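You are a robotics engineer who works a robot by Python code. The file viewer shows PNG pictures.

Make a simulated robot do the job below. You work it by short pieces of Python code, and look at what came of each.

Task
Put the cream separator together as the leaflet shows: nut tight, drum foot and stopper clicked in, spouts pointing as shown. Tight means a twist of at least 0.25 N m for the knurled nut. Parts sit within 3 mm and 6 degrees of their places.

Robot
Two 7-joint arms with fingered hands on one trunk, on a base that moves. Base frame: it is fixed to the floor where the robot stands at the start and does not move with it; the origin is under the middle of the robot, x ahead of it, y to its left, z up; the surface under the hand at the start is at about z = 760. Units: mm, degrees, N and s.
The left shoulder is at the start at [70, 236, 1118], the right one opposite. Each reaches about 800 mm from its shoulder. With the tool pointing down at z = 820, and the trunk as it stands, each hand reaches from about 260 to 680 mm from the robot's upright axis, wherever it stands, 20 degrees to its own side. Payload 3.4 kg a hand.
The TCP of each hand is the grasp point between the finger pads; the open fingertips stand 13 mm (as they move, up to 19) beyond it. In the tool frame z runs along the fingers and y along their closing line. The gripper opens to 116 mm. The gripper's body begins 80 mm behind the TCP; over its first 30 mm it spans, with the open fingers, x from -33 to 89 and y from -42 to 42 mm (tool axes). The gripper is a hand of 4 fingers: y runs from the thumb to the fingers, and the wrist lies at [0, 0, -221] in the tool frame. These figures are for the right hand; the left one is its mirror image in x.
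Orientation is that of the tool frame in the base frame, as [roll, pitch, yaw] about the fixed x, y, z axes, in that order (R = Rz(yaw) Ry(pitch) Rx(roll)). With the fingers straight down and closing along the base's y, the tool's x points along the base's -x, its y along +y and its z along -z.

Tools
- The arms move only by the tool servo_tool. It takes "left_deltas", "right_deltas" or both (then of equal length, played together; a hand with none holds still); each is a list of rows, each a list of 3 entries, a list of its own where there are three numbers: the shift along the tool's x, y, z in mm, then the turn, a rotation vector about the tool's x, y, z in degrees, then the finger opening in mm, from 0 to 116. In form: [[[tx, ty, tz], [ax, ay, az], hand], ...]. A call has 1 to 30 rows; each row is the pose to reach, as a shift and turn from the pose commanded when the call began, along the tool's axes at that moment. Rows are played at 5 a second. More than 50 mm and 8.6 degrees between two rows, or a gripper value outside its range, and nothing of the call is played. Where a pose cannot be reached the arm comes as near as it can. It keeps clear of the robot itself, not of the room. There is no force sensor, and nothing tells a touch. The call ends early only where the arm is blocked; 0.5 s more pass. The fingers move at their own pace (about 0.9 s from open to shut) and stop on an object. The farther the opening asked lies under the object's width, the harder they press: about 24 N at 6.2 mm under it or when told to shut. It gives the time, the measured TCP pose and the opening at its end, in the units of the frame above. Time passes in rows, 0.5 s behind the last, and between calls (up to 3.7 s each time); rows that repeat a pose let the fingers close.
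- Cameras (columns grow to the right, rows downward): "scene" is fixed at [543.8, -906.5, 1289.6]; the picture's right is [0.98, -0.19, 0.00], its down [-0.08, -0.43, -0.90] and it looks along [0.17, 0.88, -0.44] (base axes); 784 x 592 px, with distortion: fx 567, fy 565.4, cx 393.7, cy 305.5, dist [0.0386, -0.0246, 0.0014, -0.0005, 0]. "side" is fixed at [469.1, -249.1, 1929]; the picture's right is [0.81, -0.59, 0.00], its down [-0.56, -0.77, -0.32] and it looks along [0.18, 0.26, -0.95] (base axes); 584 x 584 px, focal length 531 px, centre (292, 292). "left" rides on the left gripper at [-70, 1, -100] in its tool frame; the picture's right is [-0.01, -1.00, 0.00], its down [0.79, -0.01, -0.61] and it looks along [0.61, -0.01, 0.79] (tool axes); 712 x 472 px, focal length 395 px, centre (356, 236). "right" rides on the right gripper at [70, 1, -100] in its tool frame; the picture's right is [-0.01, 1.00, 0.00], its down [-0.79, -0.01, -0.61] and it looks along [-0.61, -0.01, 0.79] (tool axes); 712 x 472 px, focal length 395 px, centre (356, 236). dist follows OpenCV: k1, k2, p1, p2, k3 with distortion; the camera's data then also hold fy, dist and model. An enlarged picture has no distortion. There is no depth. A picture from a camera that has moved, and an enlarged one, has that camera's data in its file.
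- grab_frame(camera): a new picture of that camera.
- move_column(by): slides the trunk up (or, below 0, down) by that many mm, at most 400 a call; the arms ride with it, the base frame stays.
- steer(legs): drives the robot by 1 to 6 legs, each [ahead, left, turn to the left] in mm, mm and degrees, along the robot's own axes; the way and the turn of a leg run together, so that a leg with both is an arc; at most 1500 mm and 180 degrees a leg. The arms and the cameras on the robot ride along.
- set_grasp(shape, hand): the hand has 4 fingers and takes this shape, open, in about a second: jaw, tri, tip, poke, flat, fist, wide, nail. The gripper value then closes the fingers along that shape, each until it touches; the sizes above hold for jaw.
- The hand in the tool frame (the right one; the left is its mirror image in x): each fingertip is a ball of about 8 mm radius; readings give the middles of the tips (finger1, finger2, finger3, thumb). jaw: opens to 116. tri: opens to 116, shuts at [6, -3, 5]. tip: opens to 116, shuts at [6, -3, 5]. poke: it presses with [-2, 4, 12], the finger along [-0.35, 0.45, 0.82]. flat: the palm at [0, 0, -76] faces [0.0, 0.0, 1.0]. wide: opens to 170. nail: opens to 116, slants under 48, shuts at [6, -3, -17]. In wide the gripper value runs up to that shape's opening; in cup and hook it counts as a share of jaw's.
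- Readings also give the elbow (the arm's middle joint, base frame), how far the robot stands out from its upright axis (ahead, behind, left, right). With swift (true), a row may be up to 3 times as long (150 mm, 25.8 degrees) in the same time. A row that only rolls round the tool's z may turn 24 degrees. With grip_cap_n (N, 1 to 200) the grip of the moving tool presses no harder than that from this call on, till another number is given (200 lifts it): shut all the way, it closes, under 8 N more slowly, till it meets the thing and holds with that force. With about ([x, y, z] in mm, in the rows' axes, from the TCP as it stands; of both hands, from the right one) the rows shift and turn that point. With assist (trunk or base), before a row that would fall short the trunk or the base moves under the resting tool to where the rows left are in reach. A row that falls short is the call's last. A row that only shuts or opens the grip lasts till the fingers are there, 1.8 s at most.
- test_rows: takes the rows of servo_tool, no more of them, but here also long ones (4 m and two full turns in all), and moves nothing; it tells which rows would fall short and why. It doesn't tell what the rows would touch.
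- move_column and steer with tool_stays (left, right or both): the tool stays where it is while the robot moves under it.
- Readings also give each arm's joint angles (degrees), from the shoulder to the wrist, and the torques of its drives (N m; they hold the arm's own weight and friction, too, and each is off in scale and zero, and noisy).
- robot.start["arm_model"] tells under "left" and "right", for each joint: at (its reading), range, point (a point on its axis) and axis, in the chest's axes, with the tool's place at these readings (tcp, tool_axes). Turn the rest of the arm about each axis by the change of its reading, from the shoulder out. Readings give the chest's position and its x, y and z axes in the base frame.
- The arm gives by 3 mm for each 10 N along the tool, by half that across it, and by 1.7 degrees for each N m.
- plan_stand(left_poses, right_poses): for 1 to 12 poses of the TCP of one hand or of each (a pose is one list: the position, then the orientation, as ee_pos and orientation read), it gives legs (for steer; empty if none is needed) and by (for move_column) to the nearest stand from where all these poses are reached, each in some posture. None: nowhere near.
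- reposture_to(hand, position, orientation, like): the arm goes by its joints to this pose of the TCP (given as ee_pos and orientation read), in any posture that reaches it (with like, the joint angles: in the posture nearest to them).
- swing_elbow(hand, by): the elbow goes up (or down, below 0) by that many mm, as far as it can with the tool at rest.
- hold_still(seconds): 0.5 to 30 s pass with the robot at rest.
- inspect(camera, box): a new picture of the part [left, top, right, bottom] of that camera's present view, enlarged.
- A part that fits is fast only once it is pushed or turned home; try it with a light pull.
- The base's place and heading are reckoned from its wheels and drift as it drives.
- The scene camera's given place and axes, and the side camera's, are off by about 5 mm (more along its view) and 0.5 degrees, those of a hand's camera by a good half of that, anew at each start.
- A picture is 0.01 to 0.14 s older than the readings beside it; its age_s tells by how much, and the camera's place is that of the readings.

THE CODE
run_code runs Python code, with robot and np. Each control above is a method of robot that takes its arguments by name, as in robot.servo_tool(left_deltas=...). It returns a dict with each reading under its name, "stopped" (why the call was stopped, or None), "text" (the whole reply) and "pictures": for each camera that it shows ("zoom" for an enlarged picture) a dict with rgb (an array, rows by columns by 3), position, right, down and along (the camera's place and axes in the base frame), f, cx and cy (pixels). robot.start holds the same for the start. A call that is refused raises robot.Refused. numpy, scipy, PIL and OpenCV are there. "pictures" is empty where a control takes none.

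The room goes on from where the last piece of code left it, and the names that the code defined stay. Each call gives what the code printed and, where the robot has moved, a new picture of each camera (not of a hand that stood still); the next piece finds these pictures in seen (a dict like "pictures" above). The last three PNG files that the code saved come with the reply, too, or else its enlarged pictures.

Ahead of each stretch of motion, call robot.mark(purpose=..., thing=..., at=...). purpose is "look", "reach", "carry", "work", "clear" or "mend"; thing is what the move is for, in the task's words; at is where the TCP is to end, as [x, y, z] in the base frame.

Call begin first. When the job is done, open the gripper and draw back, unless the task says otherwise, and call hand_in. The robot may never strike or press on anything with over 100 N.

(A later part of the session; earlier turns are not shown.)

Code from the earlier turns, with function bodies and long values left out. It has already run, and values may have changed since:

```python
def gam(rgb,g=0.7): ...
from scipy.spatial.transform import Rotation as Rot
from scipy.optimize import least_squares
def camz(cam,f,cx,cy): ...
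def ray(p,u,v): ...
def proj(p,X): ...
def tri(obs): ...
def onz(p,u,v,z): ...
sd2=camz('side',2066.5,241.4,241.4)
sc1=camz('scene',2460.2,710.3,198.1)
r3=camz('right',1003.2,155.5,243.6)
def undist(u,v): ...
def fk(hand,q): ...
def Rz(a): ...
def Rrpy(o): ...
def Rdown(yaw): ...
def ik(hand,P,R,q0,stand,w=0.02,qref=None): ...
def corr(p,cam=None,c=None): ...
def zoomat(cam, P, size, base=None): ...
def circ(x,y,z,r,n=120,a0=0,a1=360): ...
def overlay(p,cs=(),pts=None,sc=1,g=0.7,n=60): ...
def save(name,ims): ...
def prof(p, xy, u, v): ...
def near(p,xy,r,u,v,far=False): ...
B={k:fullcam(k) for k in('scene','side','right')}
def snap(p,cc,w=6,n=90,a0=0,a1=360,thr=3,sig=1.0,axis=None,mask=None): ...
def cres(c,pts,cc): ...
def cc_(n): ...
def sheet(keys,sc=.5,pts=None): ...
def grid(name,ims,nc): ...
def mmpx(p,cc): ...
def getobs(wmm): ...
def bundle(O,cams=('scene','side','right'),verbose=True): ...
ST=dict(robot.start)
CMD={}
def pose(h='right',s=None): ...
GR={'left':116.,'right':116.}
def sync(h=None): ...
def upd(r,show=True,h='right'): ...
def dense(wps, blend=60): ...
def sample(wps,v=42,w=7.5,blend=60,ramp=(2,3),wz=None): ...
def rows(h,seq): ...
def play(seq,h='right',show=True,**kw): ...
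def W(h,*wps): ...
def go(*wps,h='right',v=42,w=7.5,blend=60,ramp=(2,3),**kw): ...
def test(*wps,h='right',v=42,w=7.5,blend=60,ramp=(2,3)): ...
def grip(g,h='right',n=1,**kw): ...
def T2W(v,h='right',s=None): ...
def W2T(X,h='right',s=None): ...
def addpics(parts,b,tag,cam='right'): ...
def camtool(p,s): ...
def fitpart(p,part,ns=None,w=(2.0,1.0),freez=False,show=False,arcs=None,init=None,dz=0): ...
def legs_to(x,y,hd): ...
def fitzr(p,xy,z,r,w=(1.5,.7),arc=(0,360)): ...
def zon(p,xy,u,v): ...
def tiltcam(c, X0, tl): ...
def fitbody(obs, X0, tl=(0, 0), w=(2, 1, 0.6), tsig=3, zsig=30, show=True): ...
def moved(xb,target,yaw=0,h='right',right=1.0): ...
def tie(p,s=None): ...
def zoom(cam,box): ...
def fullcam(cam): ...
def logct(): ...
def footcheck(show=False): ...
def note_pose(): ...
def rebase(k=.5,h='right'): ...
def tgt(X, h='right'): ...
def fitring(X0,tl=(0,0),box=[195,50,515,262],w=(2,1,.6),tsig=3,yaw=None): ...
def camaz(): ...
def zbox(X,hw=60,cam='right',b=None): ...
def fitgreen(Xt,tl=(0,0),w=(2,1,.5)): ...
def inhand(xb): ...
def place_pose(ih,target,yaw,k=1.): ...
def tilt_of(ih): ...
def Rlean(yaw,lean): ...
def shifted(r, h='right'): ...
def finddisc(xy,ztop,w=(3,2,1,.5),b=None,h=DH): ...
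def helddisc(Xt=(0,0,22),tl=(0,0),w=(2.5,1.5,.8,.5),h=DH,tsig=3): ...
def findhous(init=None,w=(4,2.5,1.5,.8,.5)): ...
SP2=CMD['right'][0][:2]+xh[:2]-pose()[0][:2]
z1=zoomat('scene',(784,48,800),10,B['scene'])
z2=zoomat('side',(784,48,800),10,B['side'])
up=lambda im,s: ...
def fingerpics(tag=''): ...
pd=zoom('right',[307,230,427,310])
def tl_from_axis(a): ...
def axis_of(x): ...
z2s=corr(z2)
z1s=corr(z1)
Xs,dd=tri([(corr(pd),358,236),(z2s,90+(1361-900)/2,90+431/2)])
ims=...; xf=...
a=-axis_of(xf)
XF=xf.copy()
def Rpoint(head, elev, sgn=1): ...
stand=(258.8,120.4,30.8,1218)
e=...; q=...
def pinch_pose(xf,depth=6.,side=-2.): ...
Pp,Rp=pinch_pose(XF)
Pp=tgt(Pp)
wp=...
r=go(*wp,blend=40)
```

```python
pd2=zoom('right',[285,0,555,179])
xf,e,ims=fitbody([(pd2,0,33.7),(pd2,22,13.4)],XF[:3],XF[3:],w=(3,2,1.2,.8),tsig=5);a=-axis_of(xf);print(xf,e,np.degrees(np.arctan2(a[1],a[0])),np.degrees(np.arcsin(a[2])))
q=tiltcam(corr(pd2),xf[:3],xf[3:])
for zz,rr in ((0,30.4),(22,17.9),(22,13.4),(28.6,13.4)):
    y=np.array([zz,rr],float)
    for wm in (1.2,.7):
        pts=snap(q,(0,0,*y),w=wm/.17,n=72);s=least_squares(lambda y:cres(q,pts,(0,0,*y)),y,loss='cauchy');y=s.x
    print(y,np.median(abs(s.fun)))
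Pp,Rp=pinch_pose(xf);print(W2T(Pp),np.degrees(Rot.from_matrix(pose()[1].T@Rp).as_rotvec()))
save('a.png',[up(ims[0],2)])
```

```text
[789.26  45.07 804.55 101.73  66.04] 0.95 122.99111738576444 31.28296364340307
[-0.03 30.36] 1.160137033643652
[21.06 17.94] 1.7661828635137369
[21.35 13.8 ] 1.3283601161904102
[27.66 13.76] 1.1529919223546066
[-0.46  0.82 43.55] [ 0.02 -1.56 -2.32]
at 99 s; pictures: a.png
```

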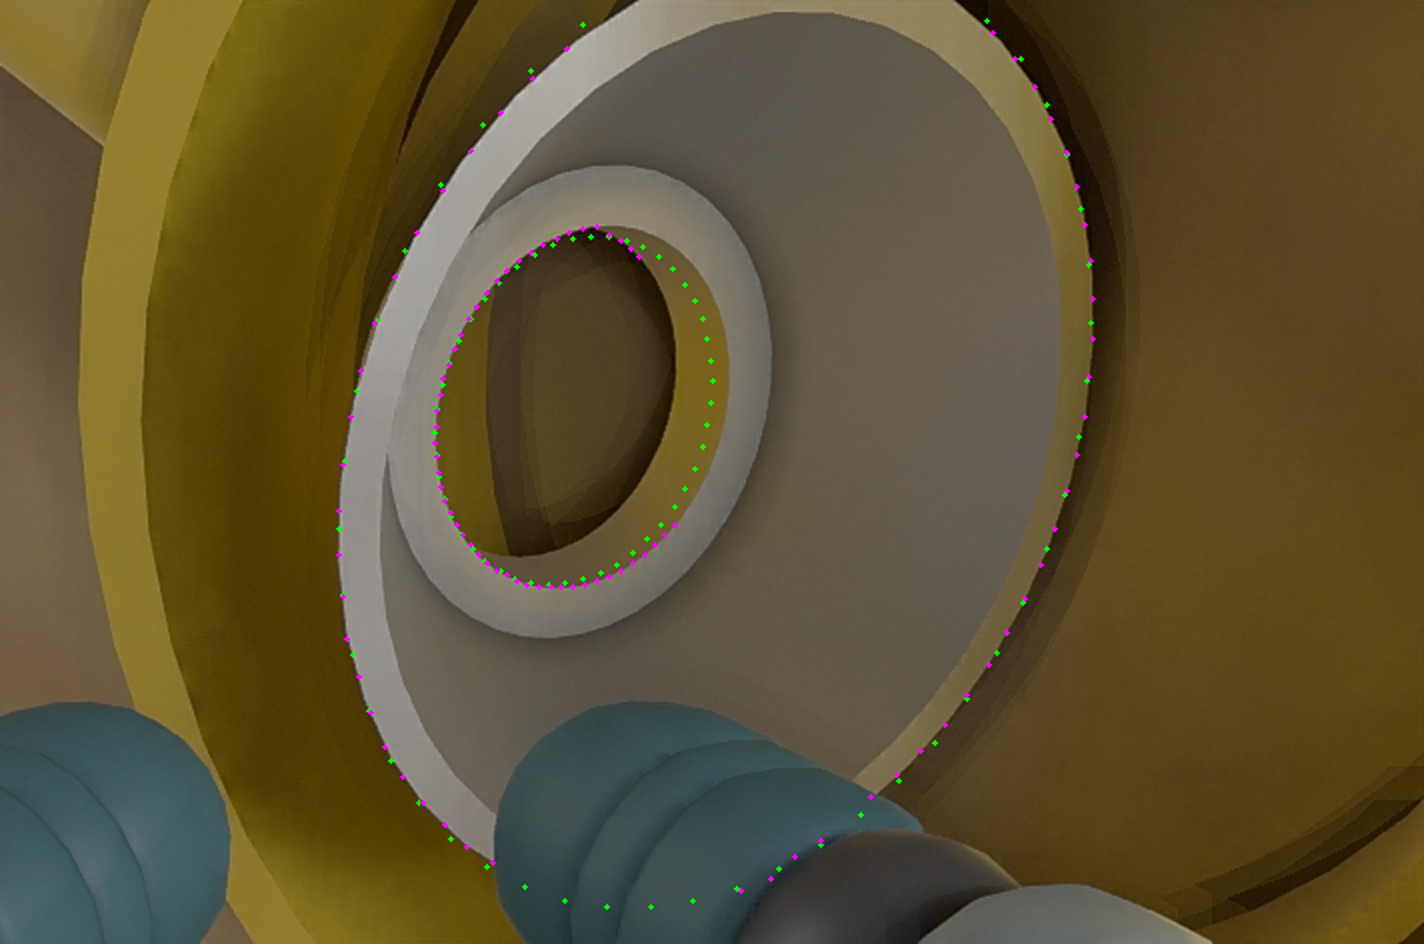

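```python
def discobs(p): return [(p,0,33.7),(p,0,30.4),(p,21.7,17.9),(p,21.7,13.4)]
xf,e,ims=fitbody(discobs(pd2),xf[:3],xf[3:],w=(1.5,1.2,.8,.5),tsig=10);a=-axis_of(xf);print(xf,e,np.degrees(np.arctan2(a[1],a[0])),np.degrees(np.arcsin(a[2])))
Pp,Rp=pinch_pose(xf,depth=7);print(W2T(Pp),np.degrees(Rot.from_matrix(pose()[1].T@Rp).as_rotvec()))
Pp=tgt(Pp)
r=go((Pp-20*Rp[:,2],Rp,13),(Pp,Rp,11),v=15,blend=10,ramp=(1,3),show=False)
r=grip(0,n=4,grip_cap_n=15)
b=logct();z=zoomat('scene',(790,40,830),10,B['scene']);save('a.png',[gam(zoom('right',[240,50,600,289])['rgb']),gam(z['rgb'])])
```

```text
[790.22  44.97 803.09 102.95  66.37] 0.8 122.80901802458982 32.48846398618716
[-1.24  0.73 46.72] [-1.19 -1.45 -2.18]
t 102.5 stop None right [818.5  40.6 828.2] [-151.4, 0.0, -146.9] w 0.0 | err [ 0.18 -0.8  -0.11] [0.09 0.06 0.29]
  q [68.8, 54.4, -98.7, 100.0, 53.3, -89.1, -38.1] tq [10.13, 1.64, 6.38, 1.45, -0.25, -0.49, -0.3] elb [689.3, -139.6, 1149.4] chest [260.0, 120.1, 1218.2]
  tips [[18.9, 7.0, 4.2], [-18.9, 3.4, 3.9], [-19.6, -5.4, 3.7], [19.0, -4.6, 3.7]]
  cam in tool [ 69.81   1.16 -98.93]
at 103 s; pictures: scene, right, side, a.png
```

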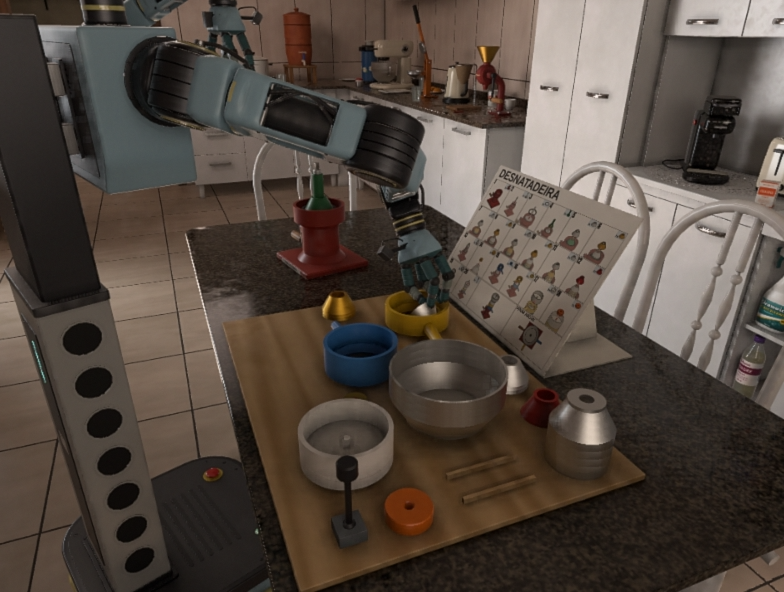

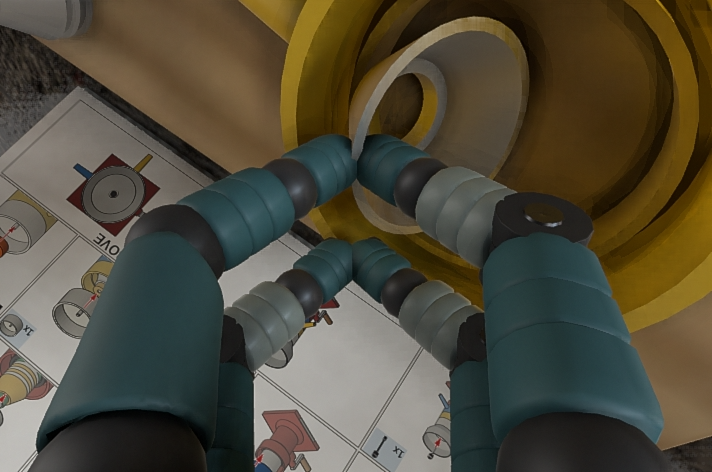

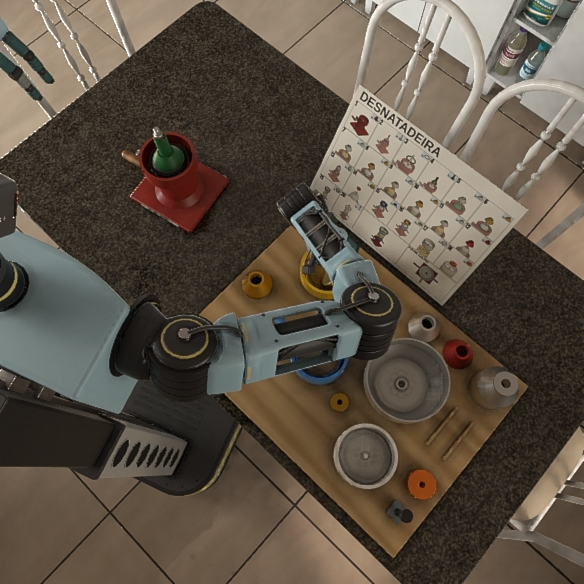

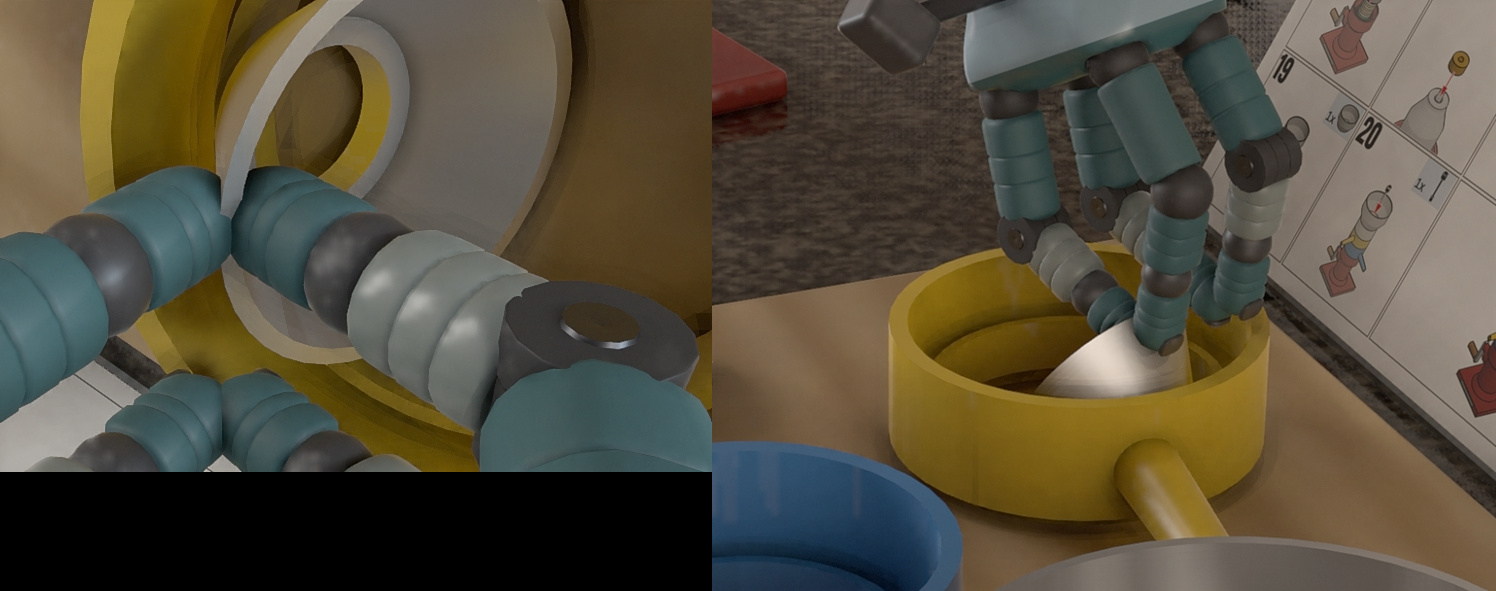

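```python
def fitheld(ih,w=(2.5,1.5,1,.6),box=[290,0,590,199],tsig=10):
    p=zoom('right',box);x,e,ims=fitbody(discobs(p),T2W(ih[0]),tl_from_axis(pose()[1]@ih[1]),w=w,tsig=tsig);ih=inhand(x);print('held',ih,e);return x,ih,ims
x,IH,ims=fitheld(inhand(xf))
P,R=CMD['right'];hv=np.array([np.cos(2.14),np.sin(2.14),0])
r=go((P+10*hv+[0,0,18],R,0),(P+14*hv+[0,0,75],R,0),v=16,blend=10,ramp=(2,2))
x,IH,ims2=fitheld(IH);save('a.png',ims+ims2)
```

```text
held (array([19.39, 28.92, 16.22]), array([ 0.04, -0.5 ,  0.87])) 0.61
t 104.4 stop None right [810.6  51.9 903.4] [-151.4, 0.0, -147.0] w 0.0 | err [-0.18 -1.29  0.09] [0.09 0.06 0.19]
  q [74.9, 57.4, -93.5, 108.4, 58.8, -99.5, -39.0] tq [10.69, 0.39, 6.74, 0.99, -0.11, -0.59, -0.31] elb [689.6, -151.2, 1173.7] chest [259.9, 120.2, 1218.2]
  tips [[18.9, 7.0, 4.2], [-18.9, 3.4, 3.9], [-19.1, -5.8, 2.8], [19.0, -4.6, 3.7]]
held (array([19.26, 29.06, 16.73]), array([ 0.04, -0.5 ,  0.87])) 0.66
at 104 s; pictures: scene, right, side, a.png
```

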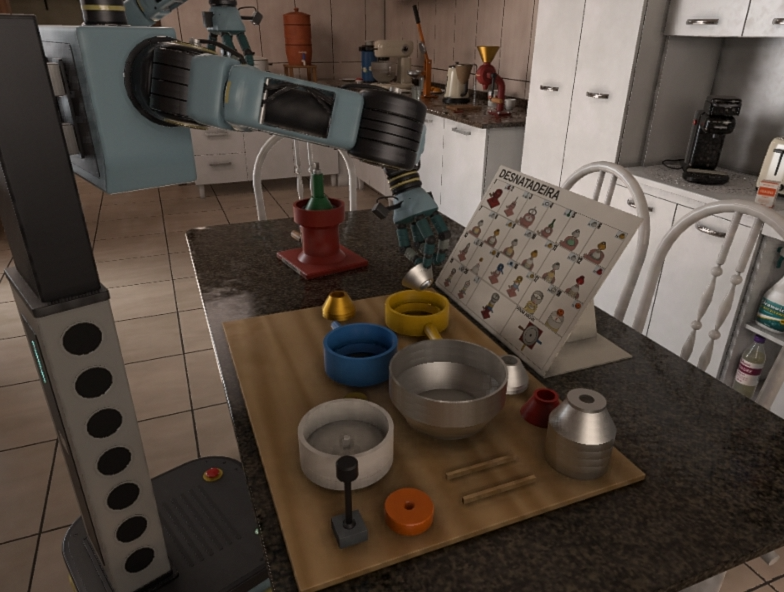

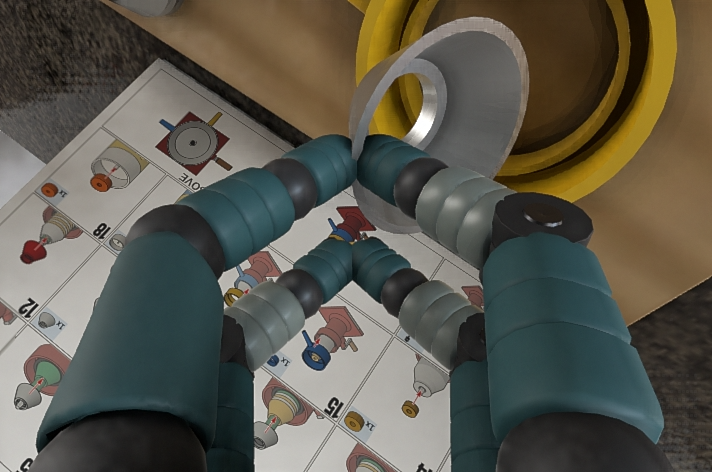

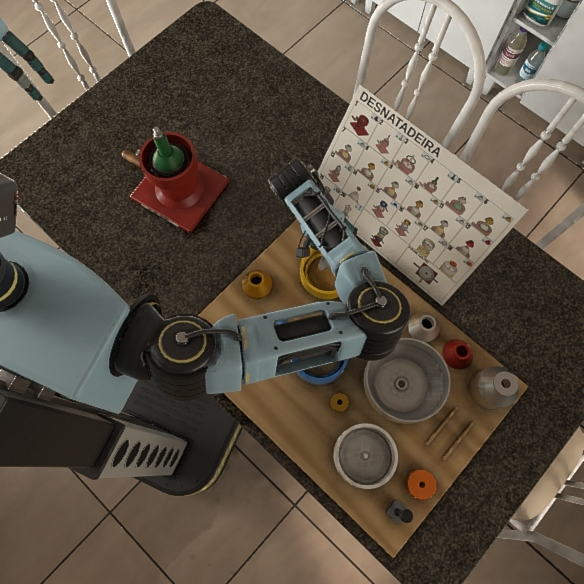

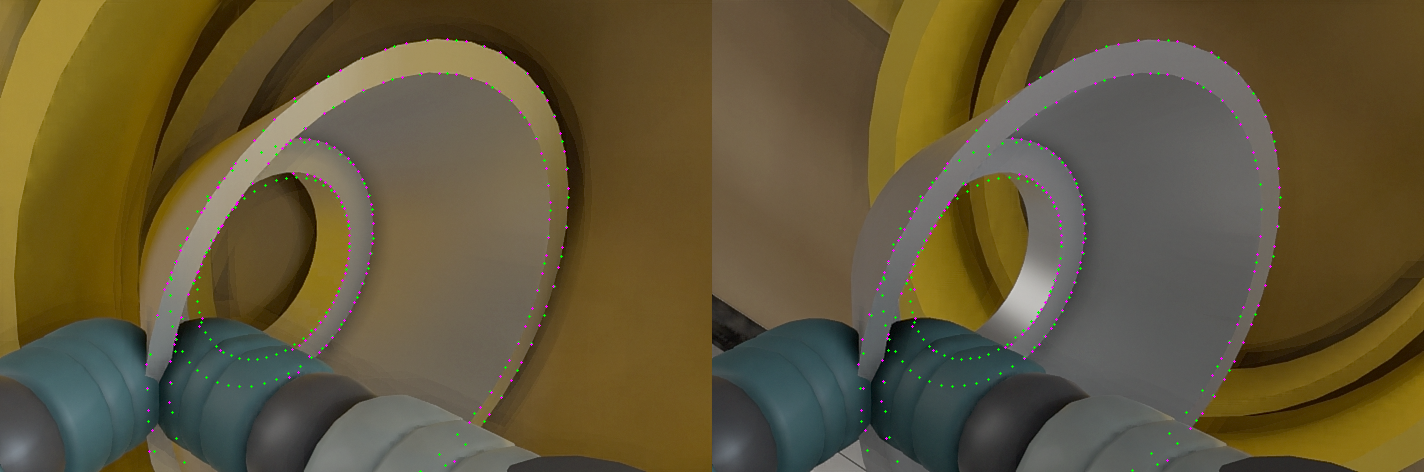

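```python
rebase(.4)
HOLE=IH[0]+25*IH[1];RE=Rpoint(85,32)
Pe=np.r_[SP2,1056]-RE@HOLE;print(HOLE,Pe)
wp=[((825,125,965),Rpoint(-18,-57),0),((785,255,1012),Rpoint(28,-33),0),((690,345,1046),Rpoint(66,3),0),(Pe,RE,0)]
seq=sample(W('right',*wp),v=30,w=7,blend=70,ramp=(3,4));print(len(seq))
print(robot.test_rows(right_deltas=rows('right',seq[::2]+[seq[-1]]))['text'])
q=np.array(ST['right_joint angles'])
for P,R,g in seq[::3]+[seq[-1]]:
    q,e,elb=ik('right',P,R,q,stand);print(P.round(0),q.round(0),round(e,1),elb.round(0),(P-221*R[:,2]).round(0))
```

```text
[20.2  16.67 38.43] [ 604.82  407.   1049.77]
29
every row is in reach
right fingertips at the last pose, as now bent (base frame): [[624.0, 412.0, 1046.0], [586.0, 414.0, 1048.0], [586.0, 408.0, 1056.0], [624.0, 406.0, 1056.0]]
[811.  56. 906.] [  75.   57.  -94.  108.   58. -100.  -40.] 0.0 [ 691. -146. 1172.] [ 751.  144. 1100.]
[817.  85. 930.] [ 79.  56. -95. 112.  55. -99. -51.] 0.0 [ 694. -141. 1181.] [ 729.  156. 1121.]
[818. 125. 958.] [ 83.  55. -96. 117.  51. -95. -66.] 0.0 [ 697. -136. 1192.] [ 704.  165. 1144.]
[809. 175. 983.] [ 85.  53. -99. 125.  39. -91. -73.] 0.0 [ 700. -129. 1197.] [ 661.  169. 1147.]
[ 791.  226. 1002.] [  86.   52. -103.  130.   25.  -84.  -79.] 0.0 [ 702. -121. 1199.] [ 627.  168. 1137.]
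[ 764.  271. 1018.] [  85.   52. -107.  134.    6.  -74.  -81.] 0.0 [ 701. -125. 1193.] [ 604.  154. 1116.]
[ 728.  309. 1032.] [  80.   53. -112.  133.  -21.  -63.  -74.] 0.0 [ 697. -130. 1175.] [ 593.  140. 1076.]
[ 688.  344. 1042.] [  76.   50. -115.  127.  -51.  -55.  -60.] 0.0 [ 697. -117. 1158.] [ 598.  142. 1031.]
[ 639.  382. 1048.] [  71.   36. -118.  112.  -78.  -63.  -40.] 0.0 [ 698.  -59. 1129.] [592. 180. 971.]
[ 608.  405. 1050.] [  68.   26. -119.  100.  -90.  -71.  -31.] 0.0 [ 688.  -15. 1109.] [589. 216. 936.]
[ 605.  407. 1050.] [  68.   25. -119.   99.  -91.  -72.  -30.] 0.0 [ 686.  -10. 1107.] [588. 220. 933.]
at 104 s; pictures: scene, side
```

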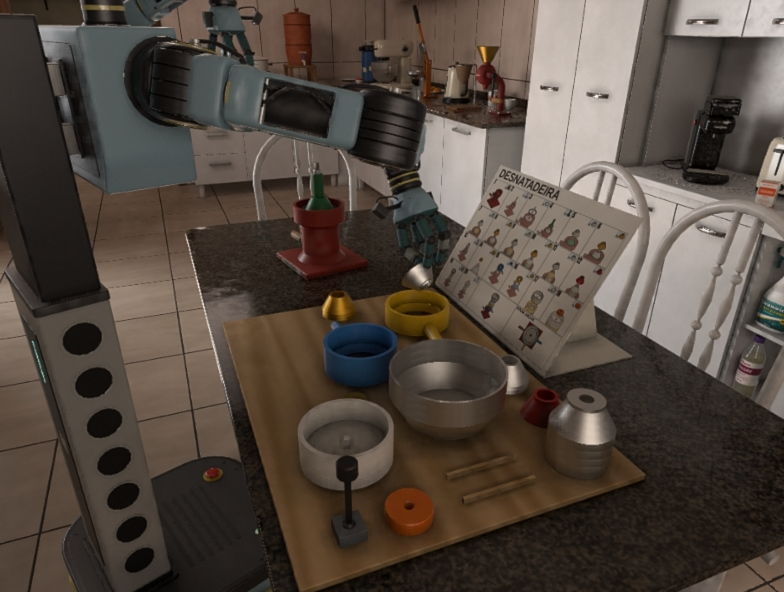

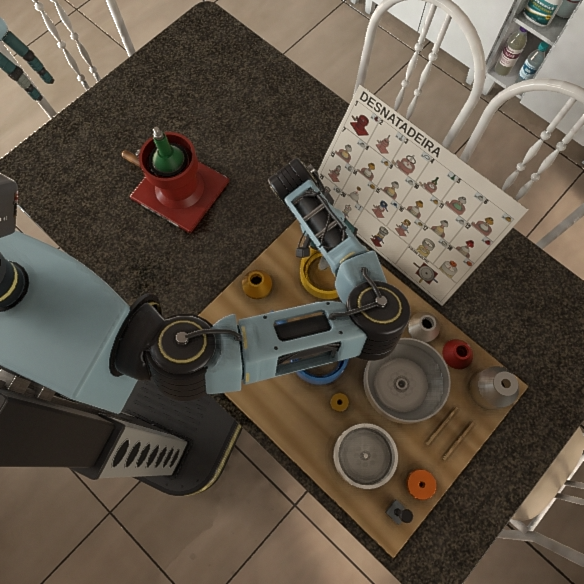

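```python
wp=[((825,125,965),Rpoint(-18,-57),0),((785,255,1018),Rpoint(28,-33),0),((690,345,1062),Rpoint(66,3),0),(Pe+[0,0,4],RE,0)]
r=go(*wp,v=30,w=7,blend=70,ramp=(3,4));note_pose()
b=logct();x,IH,ims=fitheld(IH)
z=zoomat('scene',(630,441,1020),10,B['scene']);z2=zoomat('side',(630,441,1020),10,B['side'])
save('a.png',ims+[gam(z['rgb'])]);save('b.png',gam(z2['rgb']))
```

```text
t 111.3 stop None right [ 604.2  408.6 1053.4] [-58.1, 0.1, -4.9] w 0.0 | err [-0.62  1.6  -0.37] [-0.09  0.11  0.1 ]
  q [64.1, 27.7, -114.0, 100.4, -94.0, -67.4, -30.3] tq [10.87, -0.64, 6.55, 2.37, -0.37, -0.82, -0.36] elb [685.1, -23.1, 1095.6] chest [258.3, 120.1, 1216.7]
  tips [[18.6, 6.6, 4.2], [-18.9, 3.4, 3.9], [-19.1, -5.8, 2.8], [18.7, -5.8, 4.5]]
  cam in tool [  70.73   -0.42 -101.49]
held (array([19.42, 28.19, 13.33]), array([ 0.09, -0.43,  0.9 ])) 1.27
at 111 s; pictures: scene, right, side, a.png, b.png
```

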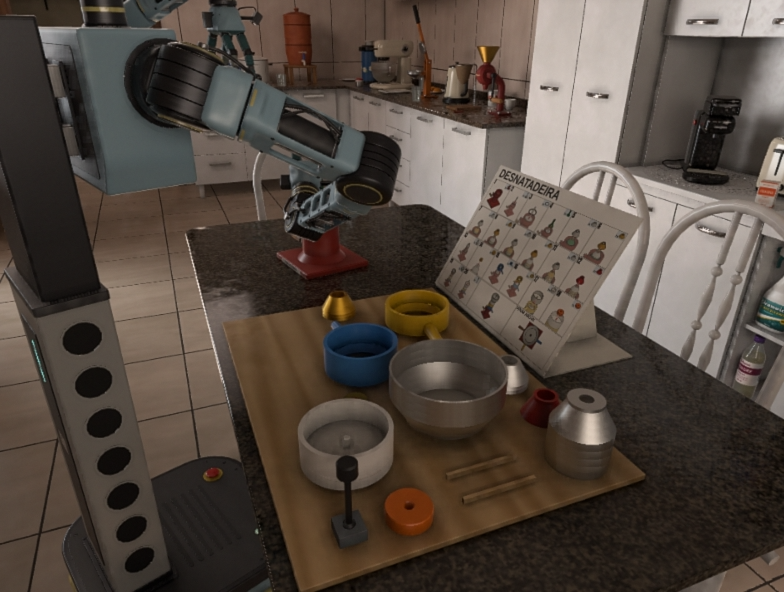

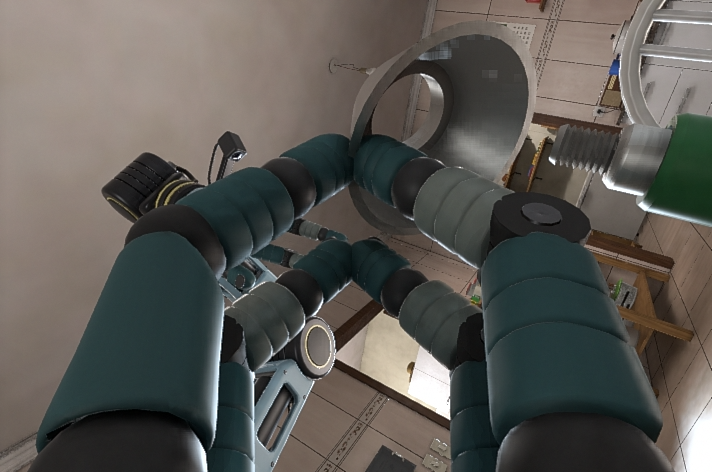

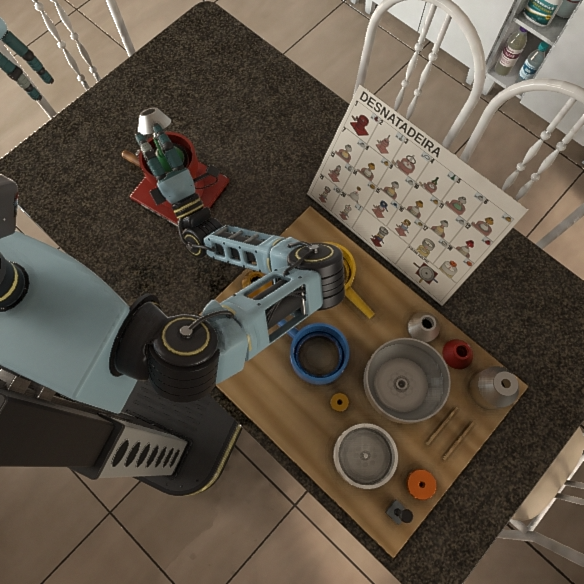

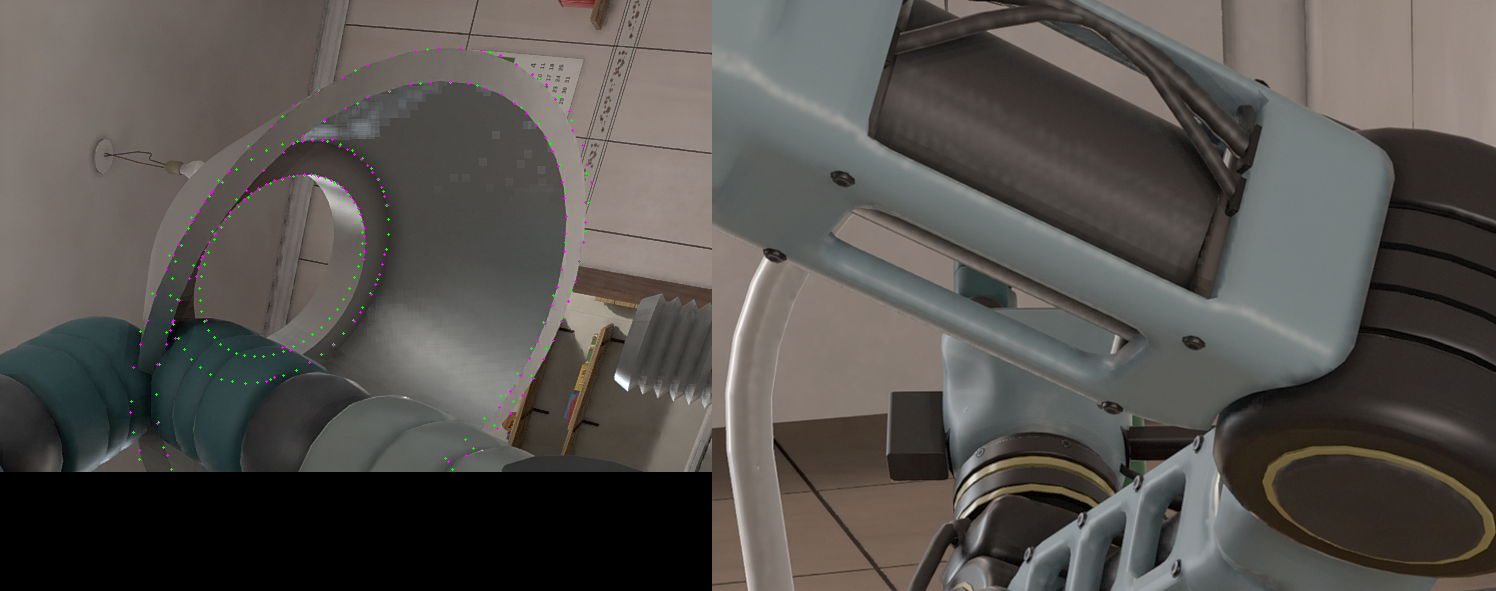

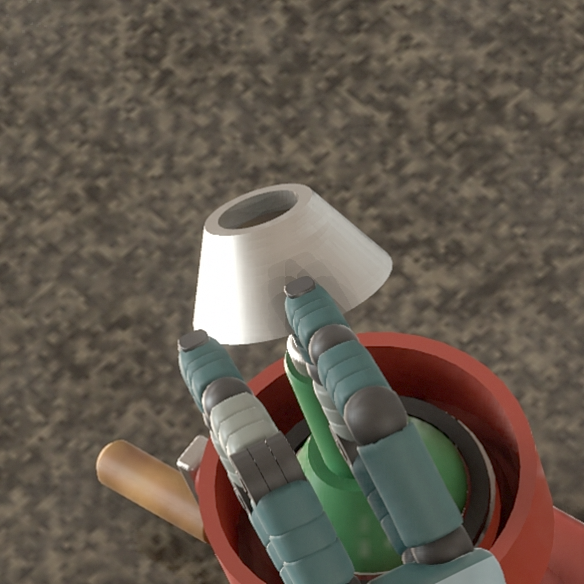

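```python
p=zoom('right',[290,0,590,199]);x,e,ims=fitbody([(p,0,30.4),(p,21.7,17.9),(p,21.7,13.4),(p,28.6,13.4),(p,0,33.7)],x[:3],x[3:],w=(1.2,.8,.5,.4),tsig=10);IH=inhand(x);print(x,e,IH)
hole=x[:3]+25*axis_of(x);print('hole',hole,'tilt',np.degrees(np.arccos(axis_of(x)[2])))
ps=zoom('right',[532,95,712,214]);c=corr(ps)
off=pose()[0]-CMD['right'][0];sp=SP2+off[:2]
im=overlay(ps,[(*sp,1009.1+off[2],4.9),(*sp,984.4+off[2],12),(*sp,994+off[2],8.5)],n=24)
print(sp,'ray through top passes',zon(ps,sp,(553-532)*712/180,(146-95)*472/119))
# side camera: disc's top against the spindle, both in that camera's own frame
xs_,e,ims2=fitbody([(z2,28.6,13.4),(z2,28.6,18)],x[:3]-[*(sp-[630.5,440.9]),off[2]],x[3:],w=(3,2,1,.6),tsig=.5,zsig=.3);print('side: hole minus spindle',(xs_[:3]+25*axis_of(xs_))[:2]-[630.5,440.9],'hand:',hole[:2]-sp)
save('a.png',[im]+ims2)
```

```text
[ 625.66  433.95 1036.67  -31.66    8.07] 0.97 (array([19.25, 28.49, 14.18]), array([ 0.09, -0.43,  0.9 ]))
hole [ 629.    447.03 1057.71] tilt 32.67246681894934
[627.93 448.1 ] ray through top passes [ 627.01  447.81 1008.82]
side: hole minus spindle [-0.52 -0.19] hand: [ 1.07 -1.07]
at 111 s; pictures: a.png
```

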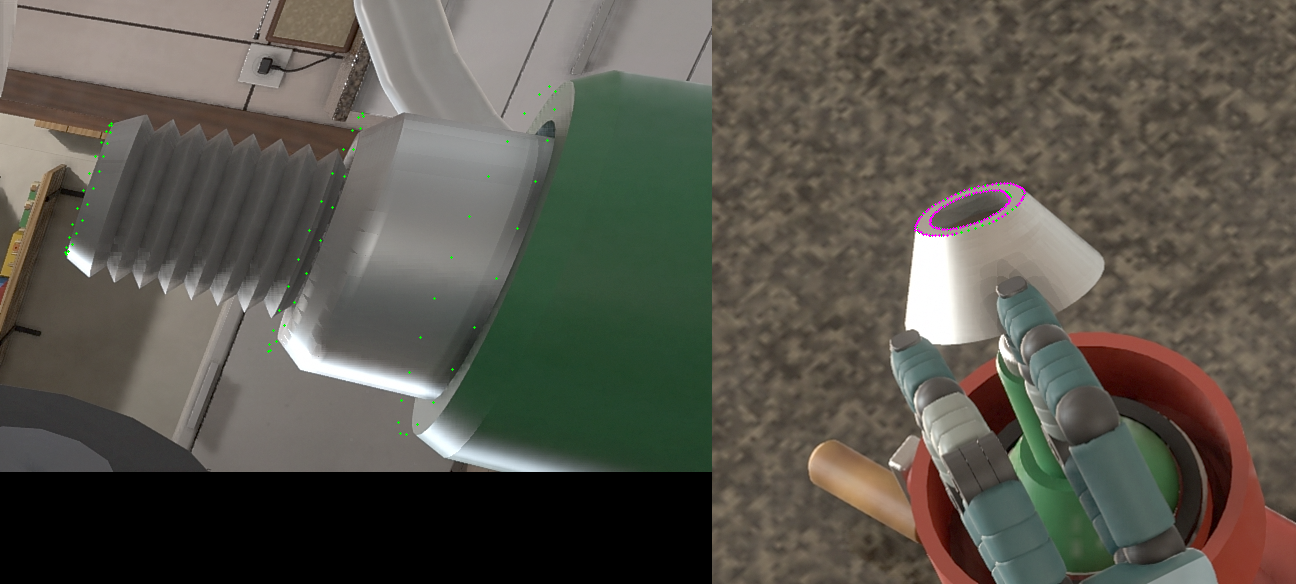

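```python
HOLE=IH[0]+25*IH[1];P,R=CMD['right'];hc=P+R@HOLE+[-.5,.6,0]
R2=Rpoint(85,36);P2=np.r_[hc[:2],1000.5]-R2@HOLE;Rm=Rpoint(85,35);Pm=np.r_[hc[:2],1022]-Rm@HOLE
r=go((Pm,Rm,0),(P2,R2,0),v=12,blend=10,ramp=(2,3));note_pose()
b=logct();x,IH2,ims=fitheld(IH)
z2=zoomat('side',(630,441,1000),10,B['side'])
save('a.png',ims+[gam(z2['rgb'])])
```

```text
t 113.3 stop None right [604.2 408.6 994.9] [-54.5, 0.1, -4.8] w 0.0 | err [-0.16  0.59  1.63] [-0.49  0.14  0.2 ]
  q [56.6, 19.5, -116.5, 82.5, -100.8, -77.2, -22.5] tq [9.72, -2.18, 5.51, 1.92, -0.19, -0.78, -0.36] elb [656.3, 6.4, 1058.5] chest [258.0, 119.5, 1217.5]
  tips [[18.6, 6.6, 4.2], [-18.9, 3.4, 3.9], [-19.1, -5.8, 2.8], [18.7, -5.8, 4.5]]
  cam in tool [  70.35    3.22 -102.04]
held (array([19.45, 28.09, 13.01]), array([ 0.1 , -0.43,  0.9 ])) 1.16
at 113 s; pictures: scene, right, side, a.png
```

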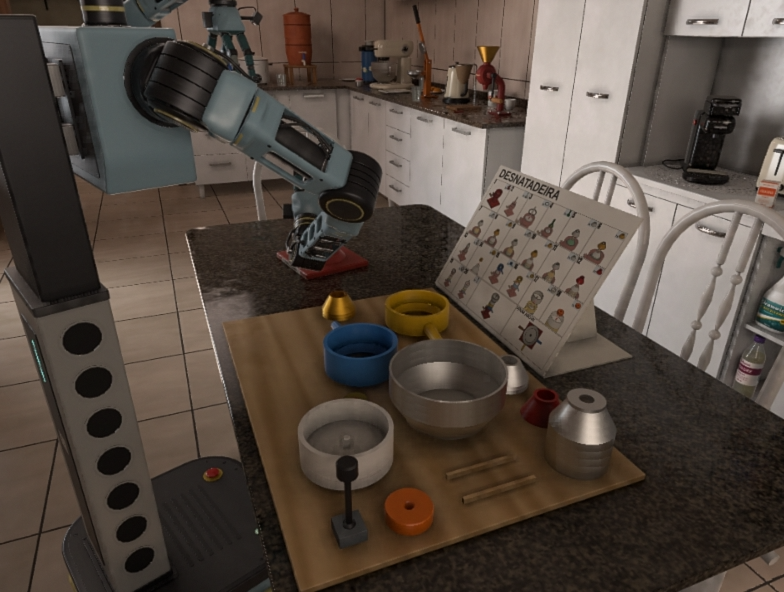

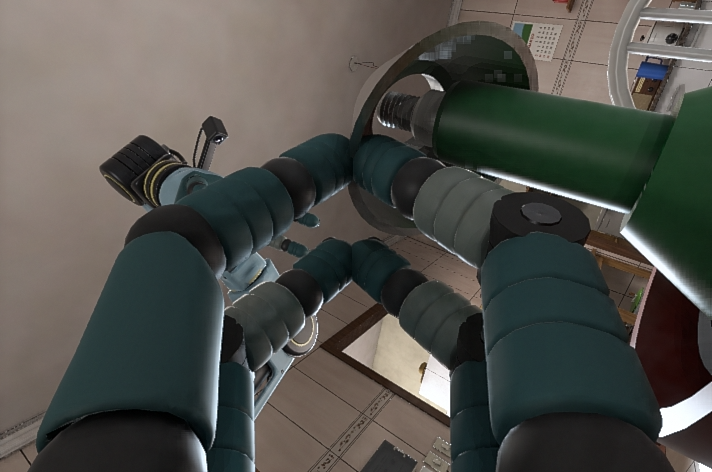

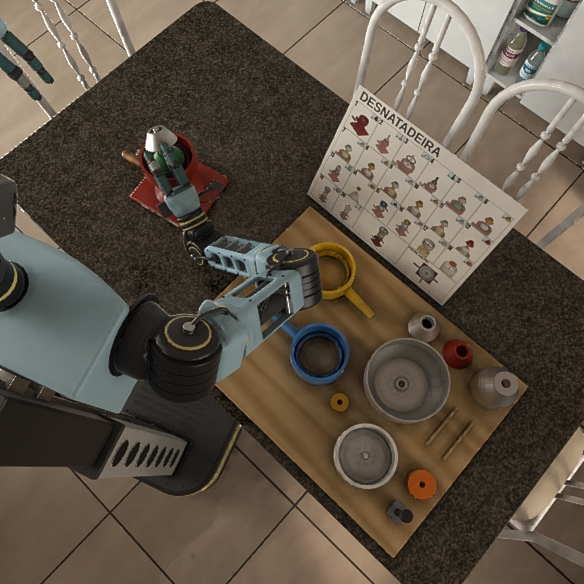

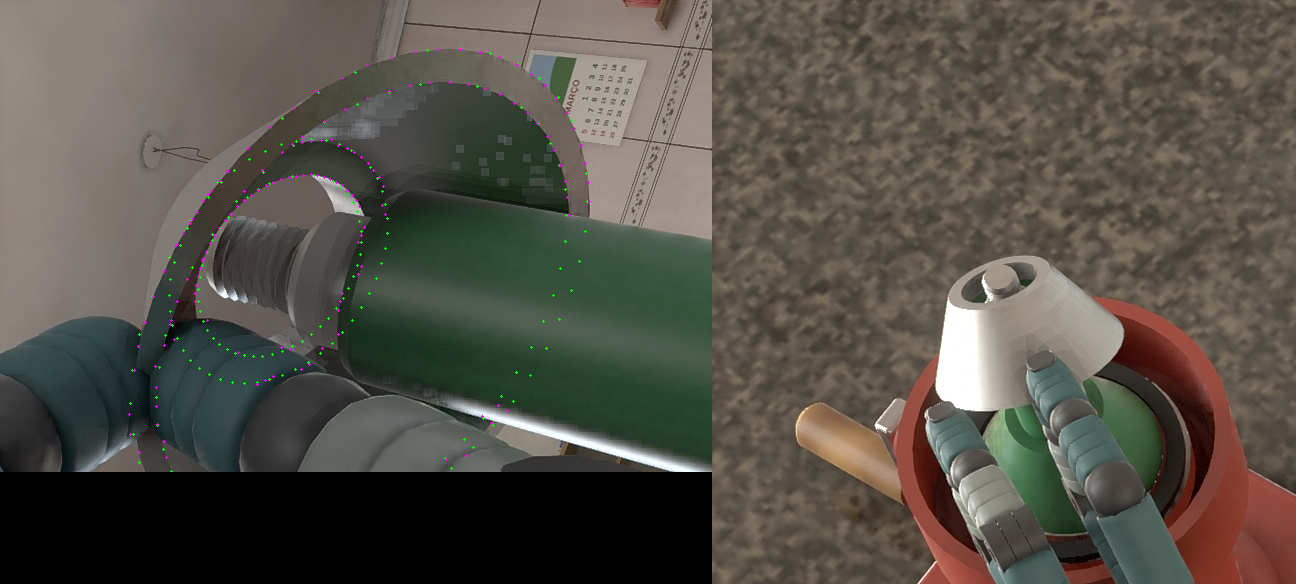

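```python
P,R=CMD['right'];hb=-np.array([np.cos(np.radians(85)),np.sin(np.radians(85)),0])
robot.mark(purpose='clear',thing='silver disc 1',at=(P+45*hb).round(0).tolist())
r=play([(P,R,14),(P+4*hb-[0,0,2],R,16),(P+11*hb-[0,0,4],R,16),(P+22*hb-[0,0,3],R,16),(P+36*hb+[0,0,3],R,16),(P+46*hb+[0,0,10],R,16)])
z2=zoomat('side',(630,441,980),10,B['side']);save('a.png',[gam(z2['rgb'])])
```

```text
t 115.7 stop None right [ 600.8  362.3 1003.3] [-54.1, 0.2, -4.7] w 16.3 | err [0.45 0.12 0.03] [-0.08  0.21  0.3 ]
  q [57.5, 28.1, -118.4, 93.2, -103.4, -78.4, -25.5] tq [10.14, -0.24, 5.43, 2.46, -0.34, -0.86, -0.29] elb [666.0, -35.0, 1068.1] chest [257.9, 119.2, 1217.5]
  tips [[19.0, 16.1, 3.6], [-20.4, 16.2, 3.8], [-18.5, -16.0, 5.1], [18.8, -15.9, 5.2]]
at 116 s; pictures: scene, right, side, a.png
```

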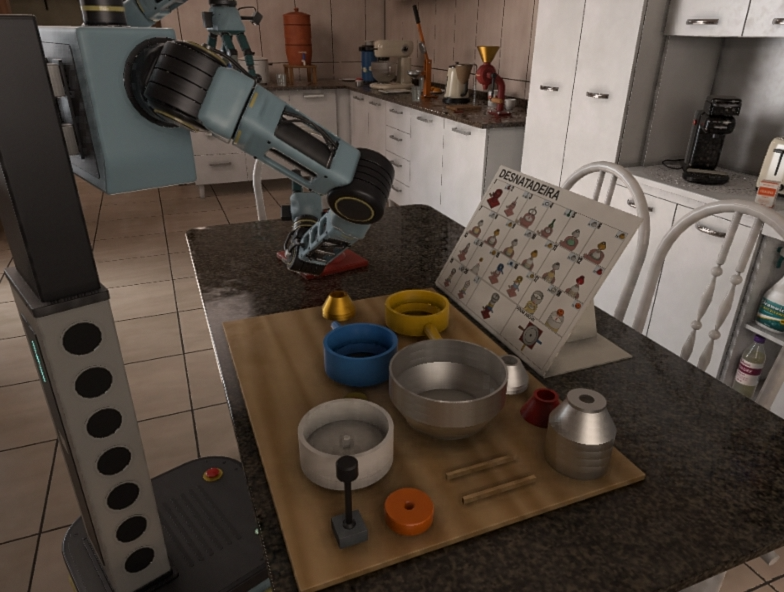

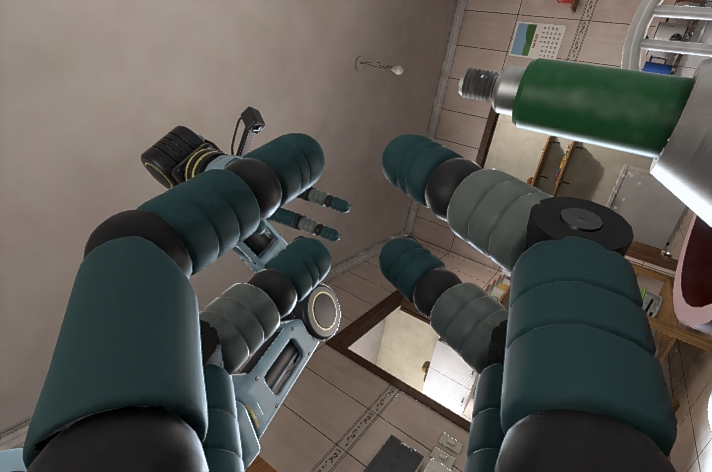

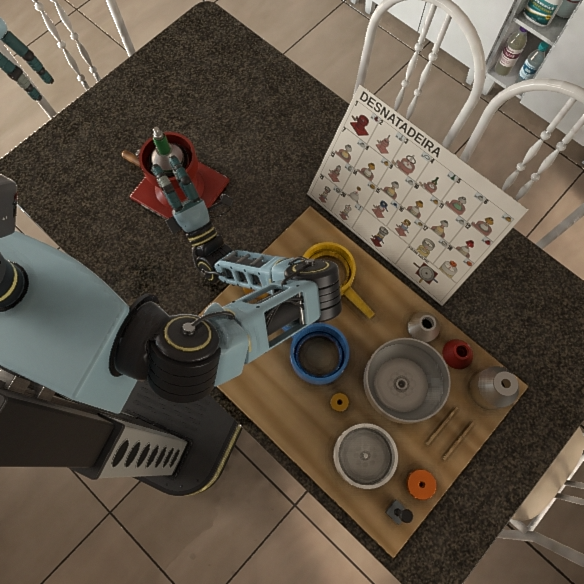

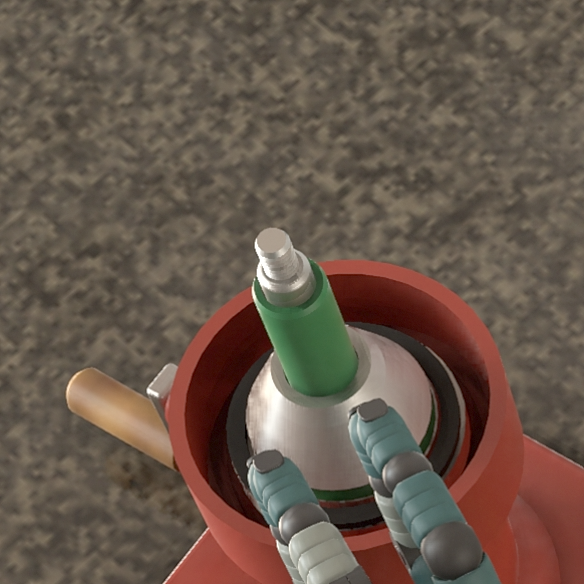

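```python
def stackcheck(ztop,cam='side',show=True,r=(13.4,18.0)):
    z=zoomat(cam,(630.5,440.9,ztop),10,B[cam])
    x,e,ims=fitbody([(z,0,r[1],(150,380))],[630.5,440.9,ztop],w=(2,1.2,.8),tsig=.2,zsig=30);return x,e,ims,z
z2=zoomat('side',(630.5,440.9,935),10,B['side']);print(fitzr(z2,[630.5,440.9],935.5,18,arc=(150,380)),fitzr(z2,[630.5,440.9],907,33.7,arc=(180,330)))
print('blue tip',tri([(corr(sc1),452,275),(corr(sd2),158,323)]),'root',tri([(corr(r3),310,143),(corr(sd2),255,403)]))
print('yel tip',tri([(corr(r3),178,381),(corr(sd2),553,335)]),'root',tri([(corr(r3),326,378),(corr(sd2),455,233)]))
def jpath(q1,n=40,st=None):
    st=st or stand;q0=np.array(ST['right_joint angles']);out=[]
    for t in np.linspace(0,1,n):
        p,R,_,_=fk('right',q0+t*(np.array(q1)-q0));out.append((Rz(st[2])@p+[st[0],st[1],st[3]],Rz(st[2])@R))
    return out
GOLD=np.array([641.8,126.5])
q1,e,_=ik('right',(*GOLD,870),Rdown(210),np.array([64,55,-100,119,59,-75,-18.]),stand);print(q1)
for P,R in jpath(q1,7): print(P.round(0),R[:,2],R[:,0])
```

```text
(array([935.49,  17.95]), 0.38) (array([905.69,  33.47]), 0.18)
blue tip (array([622.36,  44.31, 791.28]), array([0.62, 0.62])) root (array([639.13, -30.56, 795.57]), array([3.58, 3.58]))
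yel tip (array([801.73, -93.71, 786.9 ]), array([0.42, 0.42])) root (array([792.3 , -12.59, 794.29]), array([0.73, 0.73]))
[ 69.18  61.21 -95.11 129.9   67.11 -79.01 -17.81]
[ 599.  362. 1006.] [0.07 0.81 0.59] [ 1.   -0.08 -0.  ]
[715. 347. 995.] [0.52 0.76 0.4 ] [ 0.85 -0.39 -0.35]
[794. 302. 958.] [0.81 0.58 0.07] [ 0.5  -0.62 -0.6 ]
[822. 245. 910.] [ 0.88  0.36 -0.31] [ 0.05 -0.72 -0.69]
[797. 193. 869.] [ 0.73  0.17 -0.67] [-0.38 -0.7  -0.6 ]
[731. 153. 852.] [ 0.41  0.05 -0.91] [-0.71 -0.61 -0.35]
[642. 127. 870.] [ 0. -0. -1.] [-0.87 -0.5  -0.  ]
at 116 s; pictures: 316_zoom.png
```

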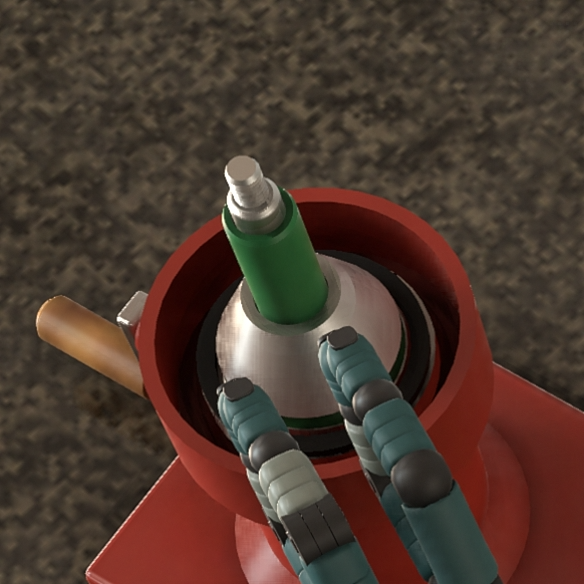

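```python
rebase(.4)
robot.mark(purpose='reach',thing='gold disc 1',at=[642,127,786])
jp=jpath(q1,7);P0=CMD['right'][0];P1=np.r_[GOLD,850]
wp=[(jp[i][0]*.6+.4*(P0+(P1-P0)*i/6)+[0,0,(0,8,18,25,30,25,0)[i]],jp[i][1],(16,24,32,40,48,56,58)[i]) for i in range(1,6)]+[(P1,210,58)]
seq=sample(W('right',*wp),w=8.2,blend=60,ramp=(2,3));print(len(seq));print(robot.test_rows(right_deltas=rows('right',seq[:30]))['text'])
r=play(seq);note_pose()
r=robot.set_grasp(shape='nail',hand='right');GR['right']=116.;upd(r,False)
P,R=CMD['right']
r=play([(P-[0,0,d],R,g) for d,g in ((2,90),(5,66),(9,50),(13,48),(15,48))])
b=logct();x,e,ims=finddisc(GOLD,814.5,b=b);print(x,e);save('a.png',ims+fingerpics()[:1])
```

```text
23
every row is in reach
right fingertips at the last pose, as now bent (base frame): [[617.0, 131.0, 846.0], [650.0, 150.0, 846.0], [666.0, 122.0, 845.0], [633.0, 103.0, 845.0]]
t 121.6 stop None right [641.9 125.4 850.2] [180.0, 0.2, -150.1] w 57.1 | err [ 0.1 -1.1  0.2] [ 0.1  -0.17 -0.1 ]
  q [29.6, 55.4, -56.6, 128.5, 53.6, -92.8, -26.9] tq [7.07, 2.63, 5.23, 2.85, -0.02, -0.22, -0.28] elb [631.5, -178.8, 1072.3] chest [259.4, 119.4, 1217.8]
  tips [[19.1, 36.6, 4.2], [-18.3, 36.5, 4.7], [-19.8, -37.8, 4.4], [18.5, -37.2, 5.2]]
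t 124.2 stop None right [641.6 126.9 834.1] [180.0, 0.2, -150.1] w 49.6 | err [-0.2  0.4 -0.9] [ 0.1  -0.17 -0.1 ]
  q [28.4, 54.9, -57.8, 126.9, 51.6, -90.9, -27.4] tq [6.71, 2.86, 5.02, 2.75, 0.0, -0.15, -0.29] elb [631.6, -180.6, 1067.1] chest [259.4, 119.4, 1217.8]
  tips [[19.2, 27.5, -11.7], [-18.7, 28.2, -12.0], [-19.3, -29.5, -12.1], [19.4, -27.8, -13.7]]
  cam in tool [ 70.61  -0.03 -99.65]
[641.74 126.54 784.97  -0.     0.  ] 0.55
at 124 s; pictures: scene, right, side, a.png
```

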